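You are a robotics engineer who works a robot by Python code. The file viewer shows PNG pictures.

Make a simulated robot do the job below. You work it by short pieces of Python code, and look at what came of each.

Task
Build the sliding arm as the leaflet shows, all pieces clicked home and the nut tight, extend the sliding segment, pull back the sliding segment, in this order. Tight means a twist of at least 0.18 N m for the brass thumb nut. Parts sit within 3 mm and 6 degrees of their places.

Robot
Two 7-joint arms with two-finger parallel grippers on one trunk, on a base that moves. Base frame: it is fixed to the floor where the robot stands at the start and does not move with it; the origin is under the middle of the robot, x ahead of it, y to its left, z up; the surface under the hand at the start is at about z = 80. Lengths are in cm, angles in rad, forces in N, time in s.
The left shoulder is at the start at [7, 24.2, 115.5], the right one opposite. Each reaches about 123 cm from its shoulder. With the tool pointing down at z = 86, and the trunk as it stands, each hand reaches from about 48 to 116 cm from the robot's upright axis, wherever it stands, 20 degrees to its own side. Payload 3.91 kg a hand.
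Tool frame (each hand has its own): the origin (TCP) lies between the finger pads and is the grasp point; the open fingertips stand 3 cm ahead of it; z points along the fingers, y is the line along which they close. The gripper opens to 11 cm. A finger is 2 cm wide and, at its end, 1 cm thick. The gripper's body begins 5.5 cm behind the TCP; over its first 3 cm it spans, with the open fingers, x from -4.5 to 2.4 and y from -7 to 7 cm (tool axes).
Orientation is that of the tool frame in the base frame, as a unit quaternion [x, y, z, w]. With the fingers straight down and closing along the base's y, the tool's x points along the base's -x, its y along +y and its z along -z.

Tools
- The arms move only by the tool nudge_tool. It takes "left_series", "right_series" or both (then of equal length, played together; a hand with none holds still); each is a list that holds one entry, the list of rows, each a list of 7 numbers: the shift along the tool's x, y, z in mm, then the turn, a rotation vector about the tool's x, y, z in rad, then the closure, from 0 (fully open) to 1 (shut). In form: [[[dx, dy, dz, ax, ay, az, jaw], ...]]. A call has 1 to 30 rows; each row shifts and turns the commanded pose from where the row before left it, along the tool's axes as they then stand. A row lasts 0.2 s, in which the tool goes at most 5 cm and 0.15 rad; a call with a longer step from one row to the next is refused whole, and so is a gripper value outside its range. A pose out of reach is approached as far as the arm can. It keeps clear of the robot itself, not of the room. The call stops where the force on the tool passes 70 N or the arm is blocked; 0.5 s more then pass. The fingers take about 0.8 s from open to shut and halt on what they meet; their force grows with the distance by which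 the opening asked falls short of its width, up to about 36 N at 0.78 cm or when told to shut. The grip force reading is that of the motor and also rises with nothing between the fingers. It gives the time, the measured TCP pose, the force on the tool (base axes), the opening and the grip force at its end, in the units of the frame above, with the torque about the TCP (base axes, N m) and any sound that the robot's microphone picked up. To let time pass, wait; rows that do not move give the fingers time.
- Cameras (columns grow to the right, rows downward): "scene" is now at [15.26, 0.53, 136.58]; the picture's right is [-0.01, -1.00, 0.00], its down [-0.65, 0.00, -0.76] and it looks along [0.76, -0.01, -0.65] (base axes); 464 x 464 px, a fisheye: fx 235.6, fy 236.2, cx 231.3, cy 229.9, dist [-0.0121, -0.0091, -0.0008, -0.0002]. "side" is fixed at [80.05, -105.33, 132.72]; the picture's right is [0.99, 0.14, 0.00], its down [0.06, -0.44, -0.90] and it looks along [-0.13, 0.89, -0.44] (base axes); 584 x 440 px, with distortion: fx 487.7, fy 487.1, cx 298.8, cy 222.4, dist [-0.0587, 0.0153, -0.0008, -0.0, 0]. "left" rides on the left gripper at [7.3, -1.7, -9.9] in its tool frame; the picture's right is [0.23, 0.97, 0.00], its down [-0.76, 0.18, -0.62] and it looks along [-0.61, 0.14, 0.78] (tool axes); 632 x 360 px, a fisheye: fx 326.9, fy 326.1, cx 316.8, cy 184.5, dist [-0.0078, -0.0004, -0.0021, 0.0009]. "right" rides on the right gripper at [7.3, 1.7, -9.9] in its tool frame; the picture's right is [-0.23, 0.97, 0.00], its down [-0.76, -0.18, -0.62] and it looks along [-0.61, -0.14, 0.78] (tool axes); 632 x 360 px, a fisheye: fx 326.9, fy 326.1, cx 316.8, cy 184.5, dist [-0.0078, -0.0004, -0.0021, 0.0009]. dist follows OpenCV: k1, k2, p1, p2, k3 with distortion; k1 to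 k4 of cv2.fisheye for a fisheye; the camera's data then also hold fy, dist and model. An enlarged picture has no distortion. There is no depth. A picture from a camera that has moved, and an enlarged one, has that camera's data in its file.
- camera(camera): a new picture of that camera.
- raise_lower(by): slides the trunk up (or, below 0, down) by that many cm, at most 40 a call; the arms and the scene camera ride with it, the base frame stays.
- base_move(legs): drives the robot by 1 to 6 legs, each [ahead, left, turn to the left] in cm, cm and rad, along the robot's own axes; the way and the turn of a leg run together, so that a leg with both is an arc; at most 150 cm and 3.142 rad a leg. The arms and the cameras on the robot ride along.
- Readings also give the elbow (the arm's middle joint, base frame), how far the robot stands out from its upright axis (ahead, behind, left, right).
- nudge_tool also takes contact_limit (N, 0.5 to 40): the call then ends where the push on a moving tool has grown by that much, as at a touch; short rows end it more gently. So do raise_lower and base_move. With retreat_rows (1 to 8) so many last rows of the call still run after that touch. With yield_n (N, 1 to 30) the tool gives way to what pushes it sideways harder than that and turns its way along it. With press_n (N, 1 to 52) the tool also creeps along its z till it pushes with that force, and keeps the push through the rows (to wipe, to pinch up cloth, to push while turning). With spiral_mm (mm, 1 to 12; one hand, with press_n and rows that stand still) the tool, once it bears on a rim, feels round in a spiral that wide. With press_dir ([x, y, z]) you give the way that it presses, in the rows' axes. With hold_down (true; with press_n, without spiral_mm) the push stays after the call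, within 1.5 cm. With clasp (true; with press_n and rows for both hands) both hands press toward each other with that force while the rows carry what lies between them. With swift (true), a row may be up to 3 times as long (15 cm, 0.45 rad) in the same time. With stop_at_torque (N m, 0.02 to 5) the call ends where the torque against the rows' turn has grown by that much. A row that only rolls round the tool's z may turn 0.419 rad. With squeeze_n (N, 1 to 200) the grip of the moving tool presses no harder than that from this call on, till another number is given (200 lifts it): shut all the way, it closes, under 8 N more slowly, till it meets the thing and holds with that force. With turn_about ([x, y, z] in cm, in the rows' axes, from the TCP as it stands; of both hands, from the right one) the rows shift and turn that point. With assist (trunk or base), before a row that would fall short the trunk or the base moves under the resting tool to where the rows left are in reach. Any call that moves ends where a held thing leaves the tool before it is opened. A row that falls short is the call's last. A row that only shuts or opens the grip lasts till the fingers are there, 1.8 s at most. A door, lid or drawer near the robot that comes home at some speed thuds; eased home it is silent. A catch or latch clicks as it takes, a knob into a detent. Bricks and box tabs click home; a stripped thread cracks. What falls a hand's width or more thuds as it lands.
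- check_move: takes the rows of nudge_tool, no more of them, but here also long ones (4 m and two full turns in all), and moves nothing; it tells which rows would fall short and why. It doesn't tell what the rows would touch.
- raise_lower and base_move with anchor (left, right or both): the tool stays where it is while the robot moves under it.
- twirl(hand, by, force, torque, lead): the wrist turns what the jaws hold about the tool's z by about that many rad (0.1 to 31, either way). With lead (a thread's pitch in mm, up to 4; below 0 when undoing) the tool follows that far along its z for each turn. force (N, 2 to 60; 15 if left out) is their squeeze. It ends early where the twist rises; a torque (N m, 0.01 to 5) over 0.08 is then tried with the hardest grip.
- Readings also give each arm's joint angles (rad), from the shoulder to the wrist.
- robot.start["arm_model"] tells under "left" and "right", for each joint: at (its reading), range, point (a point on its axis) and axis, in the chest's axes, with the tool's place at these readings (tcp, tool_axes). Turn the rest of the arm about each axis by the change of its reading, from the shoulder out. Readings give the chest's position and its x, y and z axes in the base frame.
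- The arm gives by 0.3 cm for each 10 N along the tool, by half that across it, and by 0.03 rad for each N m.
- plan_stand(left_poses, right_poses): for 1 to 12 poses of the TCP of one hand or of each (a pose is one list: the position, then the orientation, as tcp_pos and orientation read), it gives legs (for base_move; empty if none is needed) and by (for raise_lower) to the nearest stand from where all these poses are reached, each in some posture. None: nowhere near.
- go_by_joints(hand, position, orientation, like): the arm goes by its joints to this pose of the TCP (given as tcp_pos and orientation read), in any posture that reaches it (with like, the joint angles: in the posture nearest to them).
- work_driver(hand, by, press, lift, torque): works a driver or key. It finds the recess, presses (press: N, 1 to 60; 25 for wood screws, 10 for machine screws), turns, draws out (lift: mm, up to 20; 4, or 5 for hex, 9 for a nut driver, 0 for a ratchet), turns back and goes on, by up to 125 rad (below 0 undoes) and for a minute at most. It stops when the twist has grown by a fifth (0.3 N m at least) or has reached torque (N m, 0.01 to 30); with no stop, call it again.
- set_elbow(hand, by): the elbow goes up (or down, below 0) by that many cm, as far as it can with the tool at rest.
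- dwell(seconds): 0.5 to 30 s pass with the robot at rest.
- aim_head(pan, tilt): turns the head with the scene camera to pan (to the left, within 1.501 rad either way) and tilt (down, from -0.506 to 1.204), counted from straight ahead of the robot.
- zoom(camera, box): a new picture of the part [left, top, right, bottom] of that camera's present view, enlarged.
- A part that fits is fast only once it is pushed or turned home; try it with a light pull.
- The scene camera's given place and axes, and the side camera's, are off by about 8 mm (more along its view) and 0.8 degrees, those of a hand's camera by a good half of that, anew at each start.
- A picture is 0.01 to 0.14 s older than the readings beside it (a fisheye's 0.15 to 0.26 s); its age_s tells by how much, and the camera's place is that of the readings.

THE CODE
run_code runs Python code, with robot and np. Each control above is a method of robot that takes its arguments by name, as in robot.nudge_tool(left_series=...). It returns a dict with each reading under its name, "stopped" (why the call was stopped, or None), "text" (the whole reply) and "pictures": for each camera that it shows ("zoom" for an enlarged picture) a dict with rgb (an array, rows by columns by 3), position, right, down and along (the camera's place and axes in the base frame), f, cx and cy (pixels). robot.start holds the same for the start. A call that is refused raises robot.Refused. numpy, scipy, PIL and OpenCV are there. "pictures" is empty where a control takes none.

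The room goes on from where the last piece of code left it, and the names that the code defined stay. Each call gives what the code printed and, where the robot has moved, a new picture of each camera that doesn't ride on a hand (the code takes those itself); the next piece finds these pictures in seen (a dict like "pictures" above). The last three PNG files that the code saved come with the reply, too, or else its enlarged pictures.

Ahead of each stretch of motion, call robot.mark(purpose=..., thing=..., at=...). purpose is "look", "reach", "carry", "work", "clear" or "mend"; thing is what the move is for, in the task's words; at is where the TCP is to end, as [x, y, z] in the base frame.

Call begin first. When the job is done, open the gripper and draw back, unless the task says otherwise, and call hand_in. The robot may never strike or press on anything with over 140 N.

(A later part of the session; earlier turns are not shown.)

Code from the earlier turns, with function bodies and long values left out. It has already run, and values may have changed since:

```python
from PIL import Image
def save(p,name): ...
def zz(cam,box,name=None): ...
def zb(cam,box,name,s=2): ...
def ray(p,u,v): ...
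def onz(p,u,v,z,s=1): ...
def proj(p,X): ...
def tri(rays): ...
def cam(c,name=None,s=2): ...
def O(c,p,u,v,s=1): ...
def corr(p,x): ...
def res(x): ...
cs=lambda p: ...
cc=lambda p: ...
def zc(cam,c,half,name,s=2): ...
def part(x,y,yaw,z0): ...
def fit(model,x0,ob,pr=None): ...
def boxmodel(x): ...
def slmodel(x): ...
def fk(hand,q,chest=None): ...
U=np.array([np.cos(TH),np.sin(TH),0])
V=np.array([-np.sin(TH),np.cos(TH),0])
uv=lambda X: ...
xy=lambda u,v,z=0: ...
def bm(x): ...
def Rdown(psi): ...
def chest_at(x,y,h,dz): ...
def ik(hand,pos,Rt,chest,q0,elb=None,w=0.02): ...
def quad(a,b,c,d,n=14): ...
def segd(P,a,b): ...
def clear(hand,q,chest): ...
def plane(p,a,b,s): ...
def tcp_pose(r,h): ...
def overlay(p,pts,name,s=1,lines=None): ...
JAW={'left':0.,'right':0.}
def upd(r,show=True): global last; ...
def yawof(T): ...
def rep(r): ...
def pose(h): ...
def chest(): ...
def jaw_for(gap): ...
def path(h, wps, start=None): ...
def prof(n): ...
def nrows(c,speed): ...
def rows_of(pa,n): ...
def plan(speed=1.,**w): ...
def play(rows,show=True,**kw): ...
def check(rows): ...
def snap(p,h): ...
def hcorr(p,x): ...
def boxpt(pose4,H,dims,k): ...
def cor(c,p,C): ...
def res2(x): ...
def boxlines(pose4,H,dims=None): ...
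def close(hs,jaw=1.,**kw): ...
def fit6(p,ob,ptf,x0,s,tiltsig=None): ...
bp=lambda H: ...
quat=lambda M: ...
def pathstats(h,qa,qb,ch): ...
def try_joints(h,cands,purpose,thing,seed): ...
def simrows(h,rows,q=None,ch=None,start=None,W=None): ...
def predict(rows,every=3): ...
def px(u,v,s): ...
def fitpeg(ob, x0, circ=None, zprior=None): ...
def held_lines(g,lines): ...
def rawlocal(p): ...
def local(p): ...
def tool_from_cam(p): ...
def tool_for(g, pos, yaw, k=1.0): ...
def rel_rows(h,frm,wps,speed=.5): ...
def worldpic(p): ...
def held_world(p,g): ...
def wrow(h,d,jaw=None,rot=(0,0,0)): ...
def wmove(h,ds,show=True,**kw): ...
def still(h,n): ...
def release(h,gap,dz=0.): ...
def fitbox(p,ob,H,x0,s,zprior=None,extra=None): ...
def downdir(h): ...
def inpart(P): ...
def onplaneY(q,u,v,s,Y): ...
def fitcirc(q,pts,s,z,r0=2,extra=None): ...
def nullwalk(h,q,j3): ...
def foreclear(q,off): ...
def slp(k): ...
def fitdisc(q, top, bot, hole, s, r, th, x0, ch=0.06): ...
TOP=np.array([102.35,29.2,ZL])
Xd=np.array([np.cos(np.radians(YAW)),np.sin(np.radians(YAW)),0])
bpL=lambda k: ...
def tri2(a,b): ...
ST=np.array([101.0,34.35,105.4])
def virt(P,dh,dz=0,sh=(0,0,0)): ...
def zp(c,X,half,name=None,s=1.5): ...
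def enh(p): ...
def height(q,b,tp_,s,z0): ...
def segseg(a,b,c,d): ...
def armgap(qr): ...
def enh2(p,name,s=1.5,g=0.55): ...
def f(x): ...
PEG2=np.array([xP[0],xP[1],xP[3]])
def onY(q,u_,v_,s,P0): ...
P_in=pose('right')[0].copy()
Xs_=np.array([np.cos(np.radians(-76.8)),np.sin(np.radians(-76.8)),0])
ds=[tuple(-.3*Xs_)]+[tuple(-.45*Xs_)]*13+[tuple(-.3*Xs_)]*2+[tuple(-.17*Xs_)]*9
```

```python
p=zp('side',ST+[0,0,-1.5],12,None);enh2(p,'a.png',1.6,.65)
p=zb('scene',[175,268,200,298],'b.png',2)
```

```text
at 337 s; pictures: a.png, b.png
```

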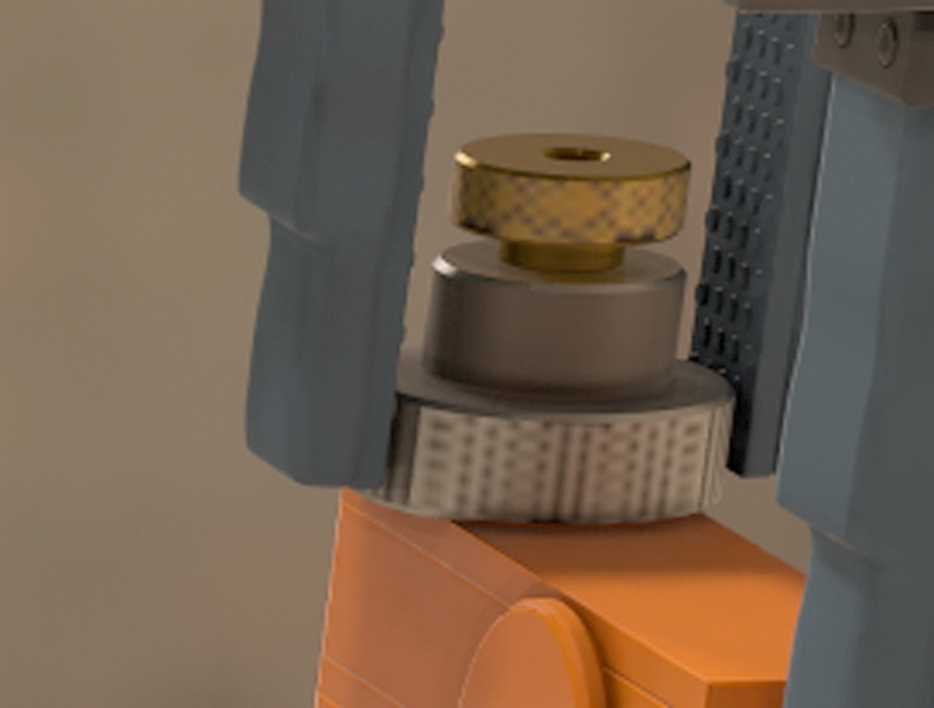

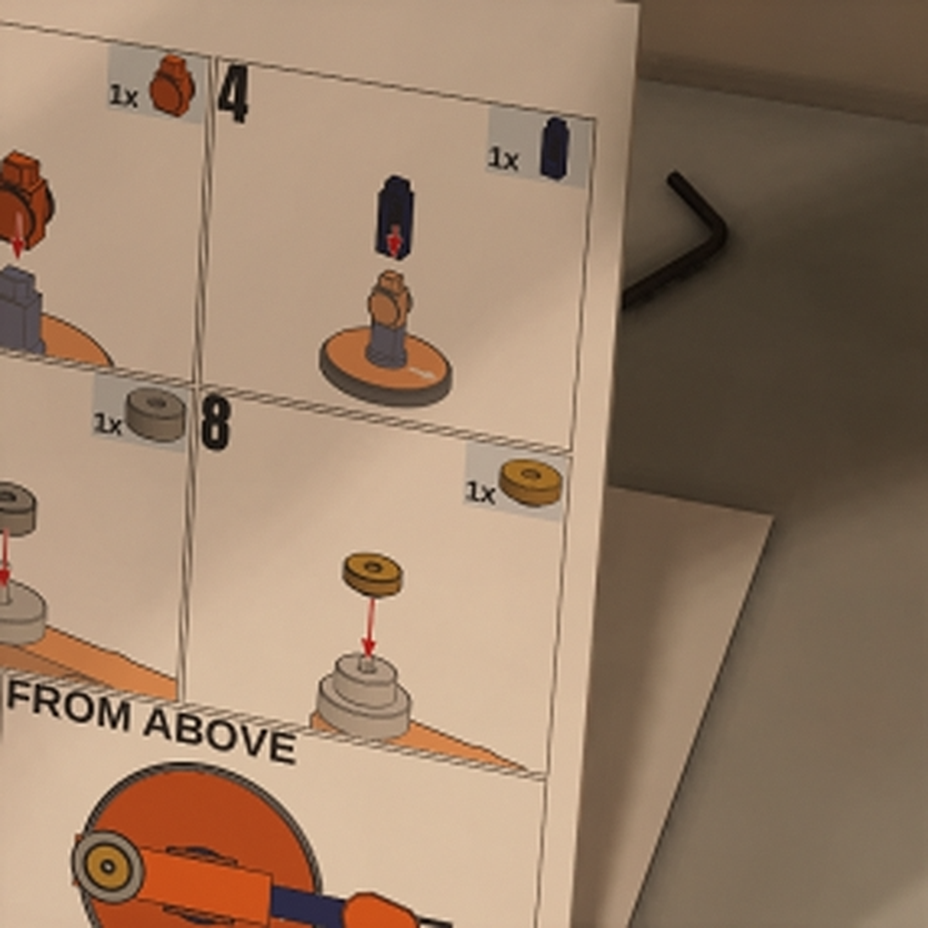

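```python
tl=pose('left')[0];tr=pose('right')[0]
el=tl+[0,0,10]-15*U+3*V; er=tr+[0,0,10]-15*U-4*V
rows=plan(speed=.7,left=[(tl+[0,0,5.5],None,jaw_for(8.5)),(el,None,0.)],right=[(tr+[0,0,5.5],None,jaw_for(8.5)),(er,None,0.)])
JL,JR=jaw_for(7),jaw_for(6.5)
for h_,j_ in (('left',JL),('right',JR)):
    for r_ in rows[h_]: r_[6]=float(min(r_[6],j_))
print(check(rows)); 
for h_ in rows:
    o=simrows(h_,rows[h_]);print(h_,uv(fk(h_,o[-1][0],chest())[2][3]))
robot.mark(purpose='clear',thing='sliding arm',at=[float(v) for v in er])
r=robot.nudge_tool(left_series=[[[0,0,0,0,0,0,JL]]],right_series=[[[0,0,0,0,0,0,JR]]]);JAW['left']=JL;JAW['right']=JR;upd(r,False);rep(r)
if r['left_finger_gap']>5.5 and r['right_finger_gap']>5 and not r['stopped']:
    r=play(rows)
p=zp('side',TOP+[0,0,-4],55,'b.png',1.6)
p=zp('scene',TOP+[0,0,-3]+3*Xd,35,'c.png',2)
```

```text
every row is in reach
left [ 56.48  91.14 126.68]
right [ 70.03 -18.4  124.77]
t 338.5 stopped: None
  left [100.99  34.44 105.44] yaw -76.2 lean [-0.1  0.8] gap 6.96 grip 0.0 F [-0.3, -0.9, -0.2] T [0.03, -0.04, 0.01] 
     q [ 1.1   0.33 -1.33  1.52  1.11 -1.62 -0.32] elb uv [ 61.  83. 124.]
  right [104.64  19.78 105.2 ] yaw 103.8 lean [ 0.2 -0.3] gap 6.49 grip 0.0 F [1.0, 0.7, -0.4] T [-0.01, 0.0, 0.01] 
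     q [ 0.94  0.65 -1.09  1.62 -2.07  1.65  2.27] elb uv [ 73. -10. 123.]
  * left_mean force [-0.12, -0.1, -0.1]
  * right_mean force [-0.15, -0.01, -0.01]
  * left joints allow a turn about the tool's z of [2.618, -3.665]
  * right joints allow a turn about the tool's z of [1.047, -5.236]
t 341.2 stopped: None
  left [ 86.54  39.45 115.48] yaw -76.2 lean [-0.03  0.89] gap 10.98 grip 0.1 F [0.2, -0.4, 0.5] T [0.04, 0.01, 0.01] 
     q [ 1.09  0.53 -1.26  1.98  1.2  -1.78 -0.09] elb uv [ 55.  92. 126.]
  right [ 89.24  17.59 115.12] yaw 103.6 lean [-0.14 -0.18] gap 10.96 grip 0.1 F [0.2, 0.0, 0.1] T [-0.02, -0.02, -0.01] 
     q [ 0.9   0.83 -1.01  2.07 -1.96  1.8   2.51] elb uv [ 69. -18. 125.]
  * left joints allow a turn about the tool's z of [2.967, -3.142]
  * right joints allow a turn about the tool's z of [0.524, -5.585]
at 341 s; pictures: scene, side, b.png, c.png
```

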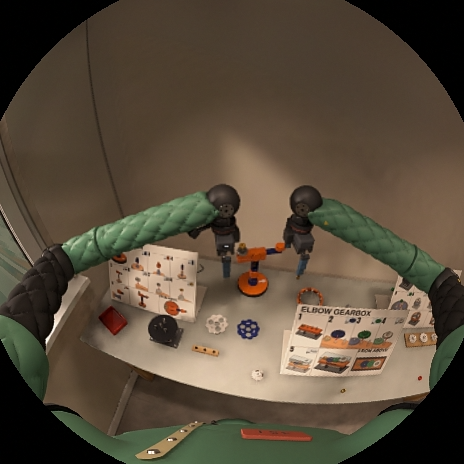

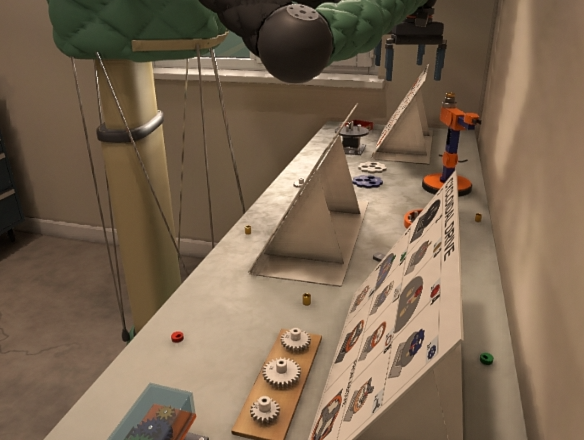

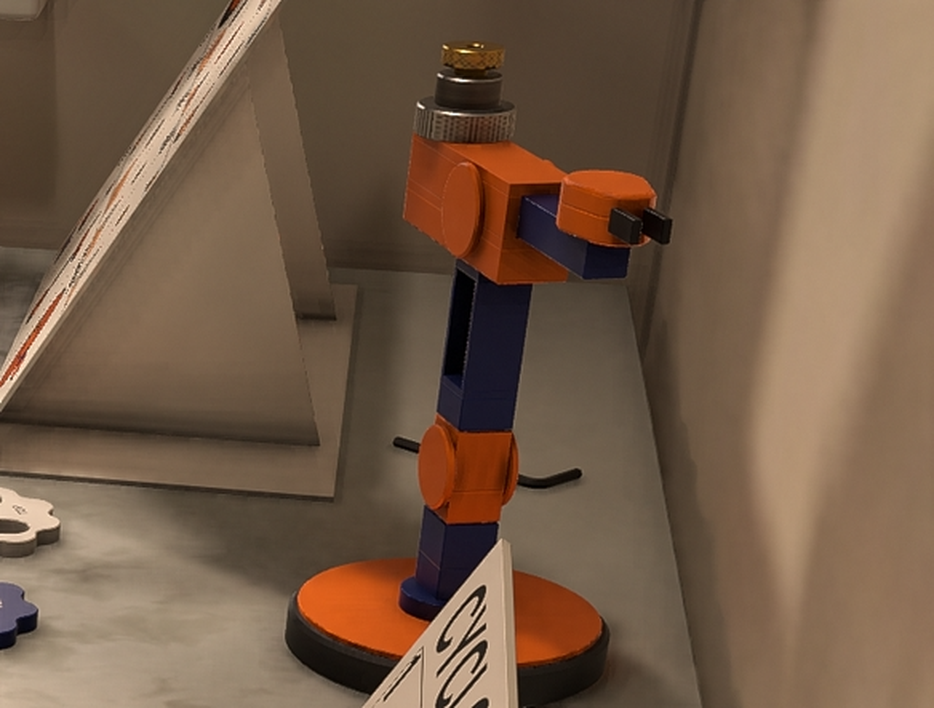

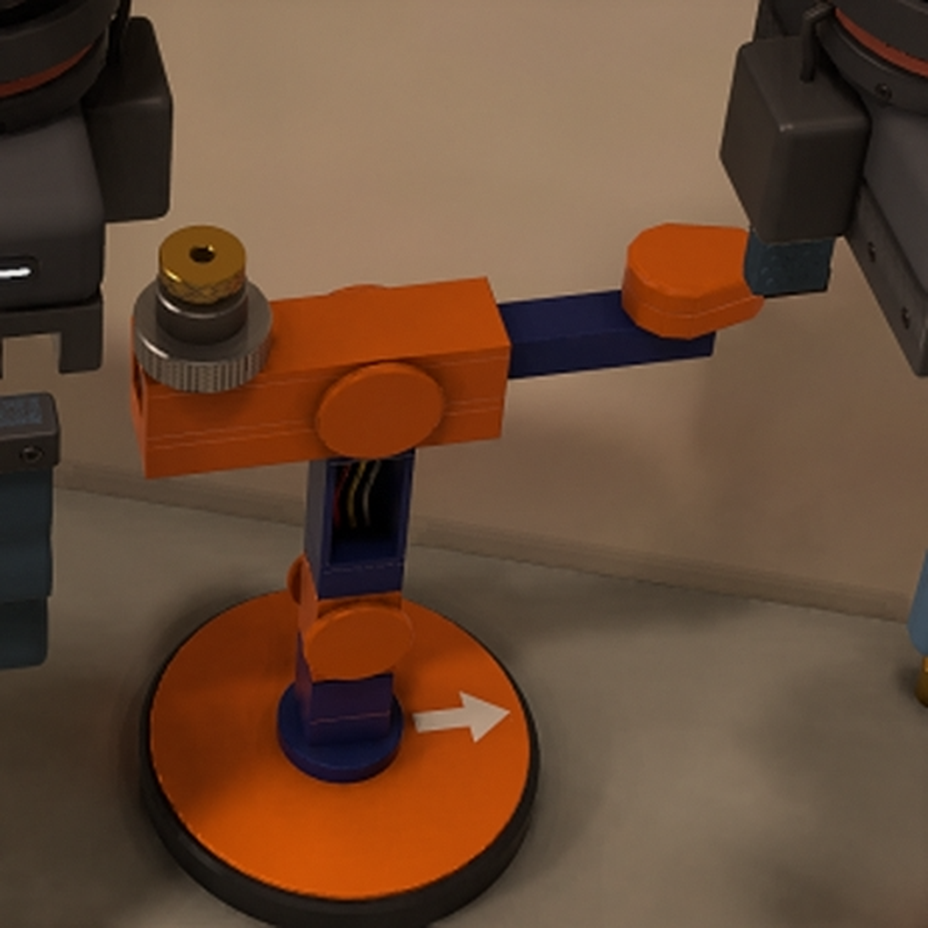

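```python
a0=robot.start['pictures']['side']['rgb'];a1=robot.camera(camera='side')['pictures']['side']['rgb']
im=Image.fromarray(np.concatenate([a0[60:,200:],a1[60:,200:]],1));im.resize((im.width*2,im.height*2),Image.LANCZOS).save('a.png')
```

```text
at 341 s; pictures: a.png
```

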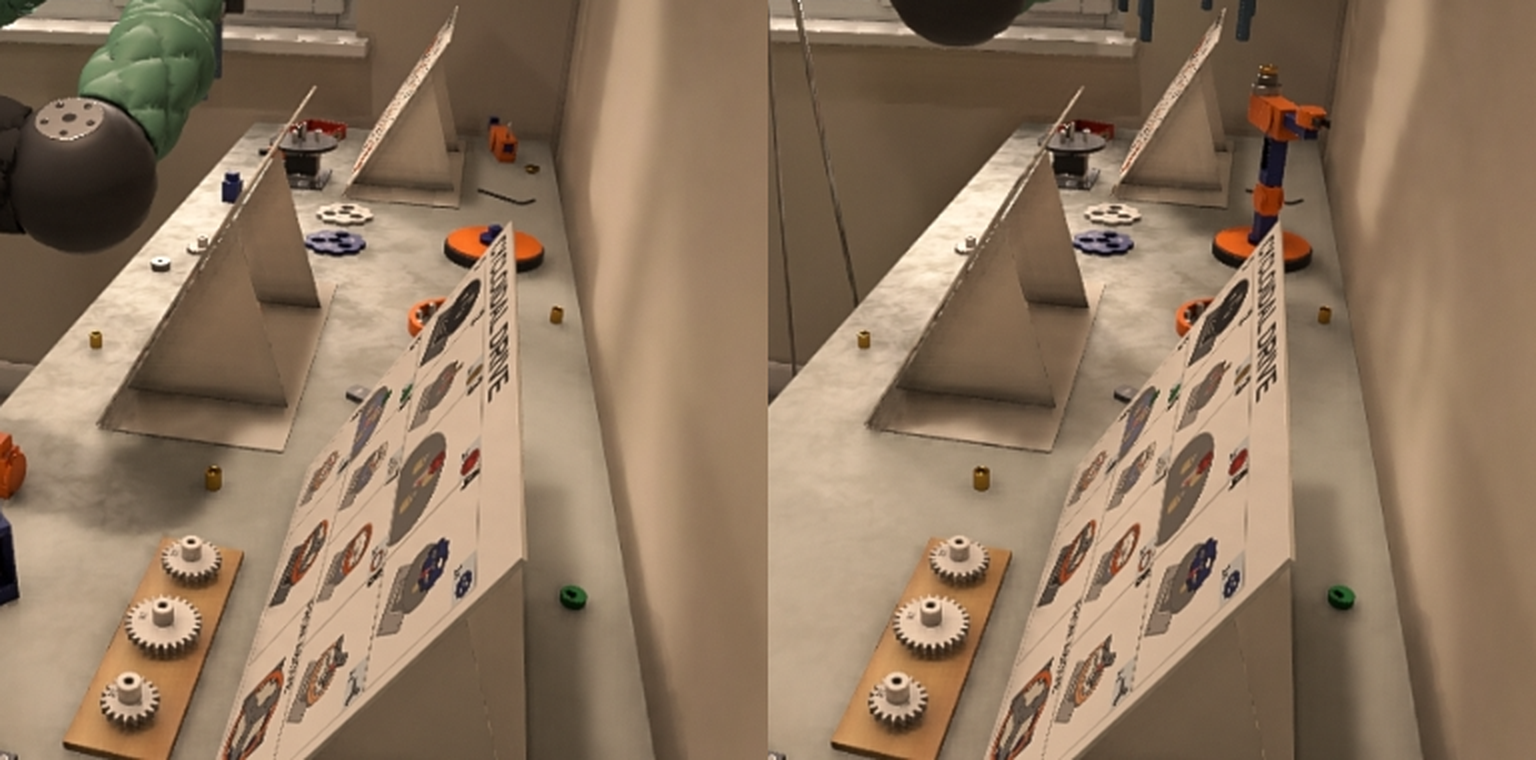

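Request:
hand_in()

```text
Handed in.
```

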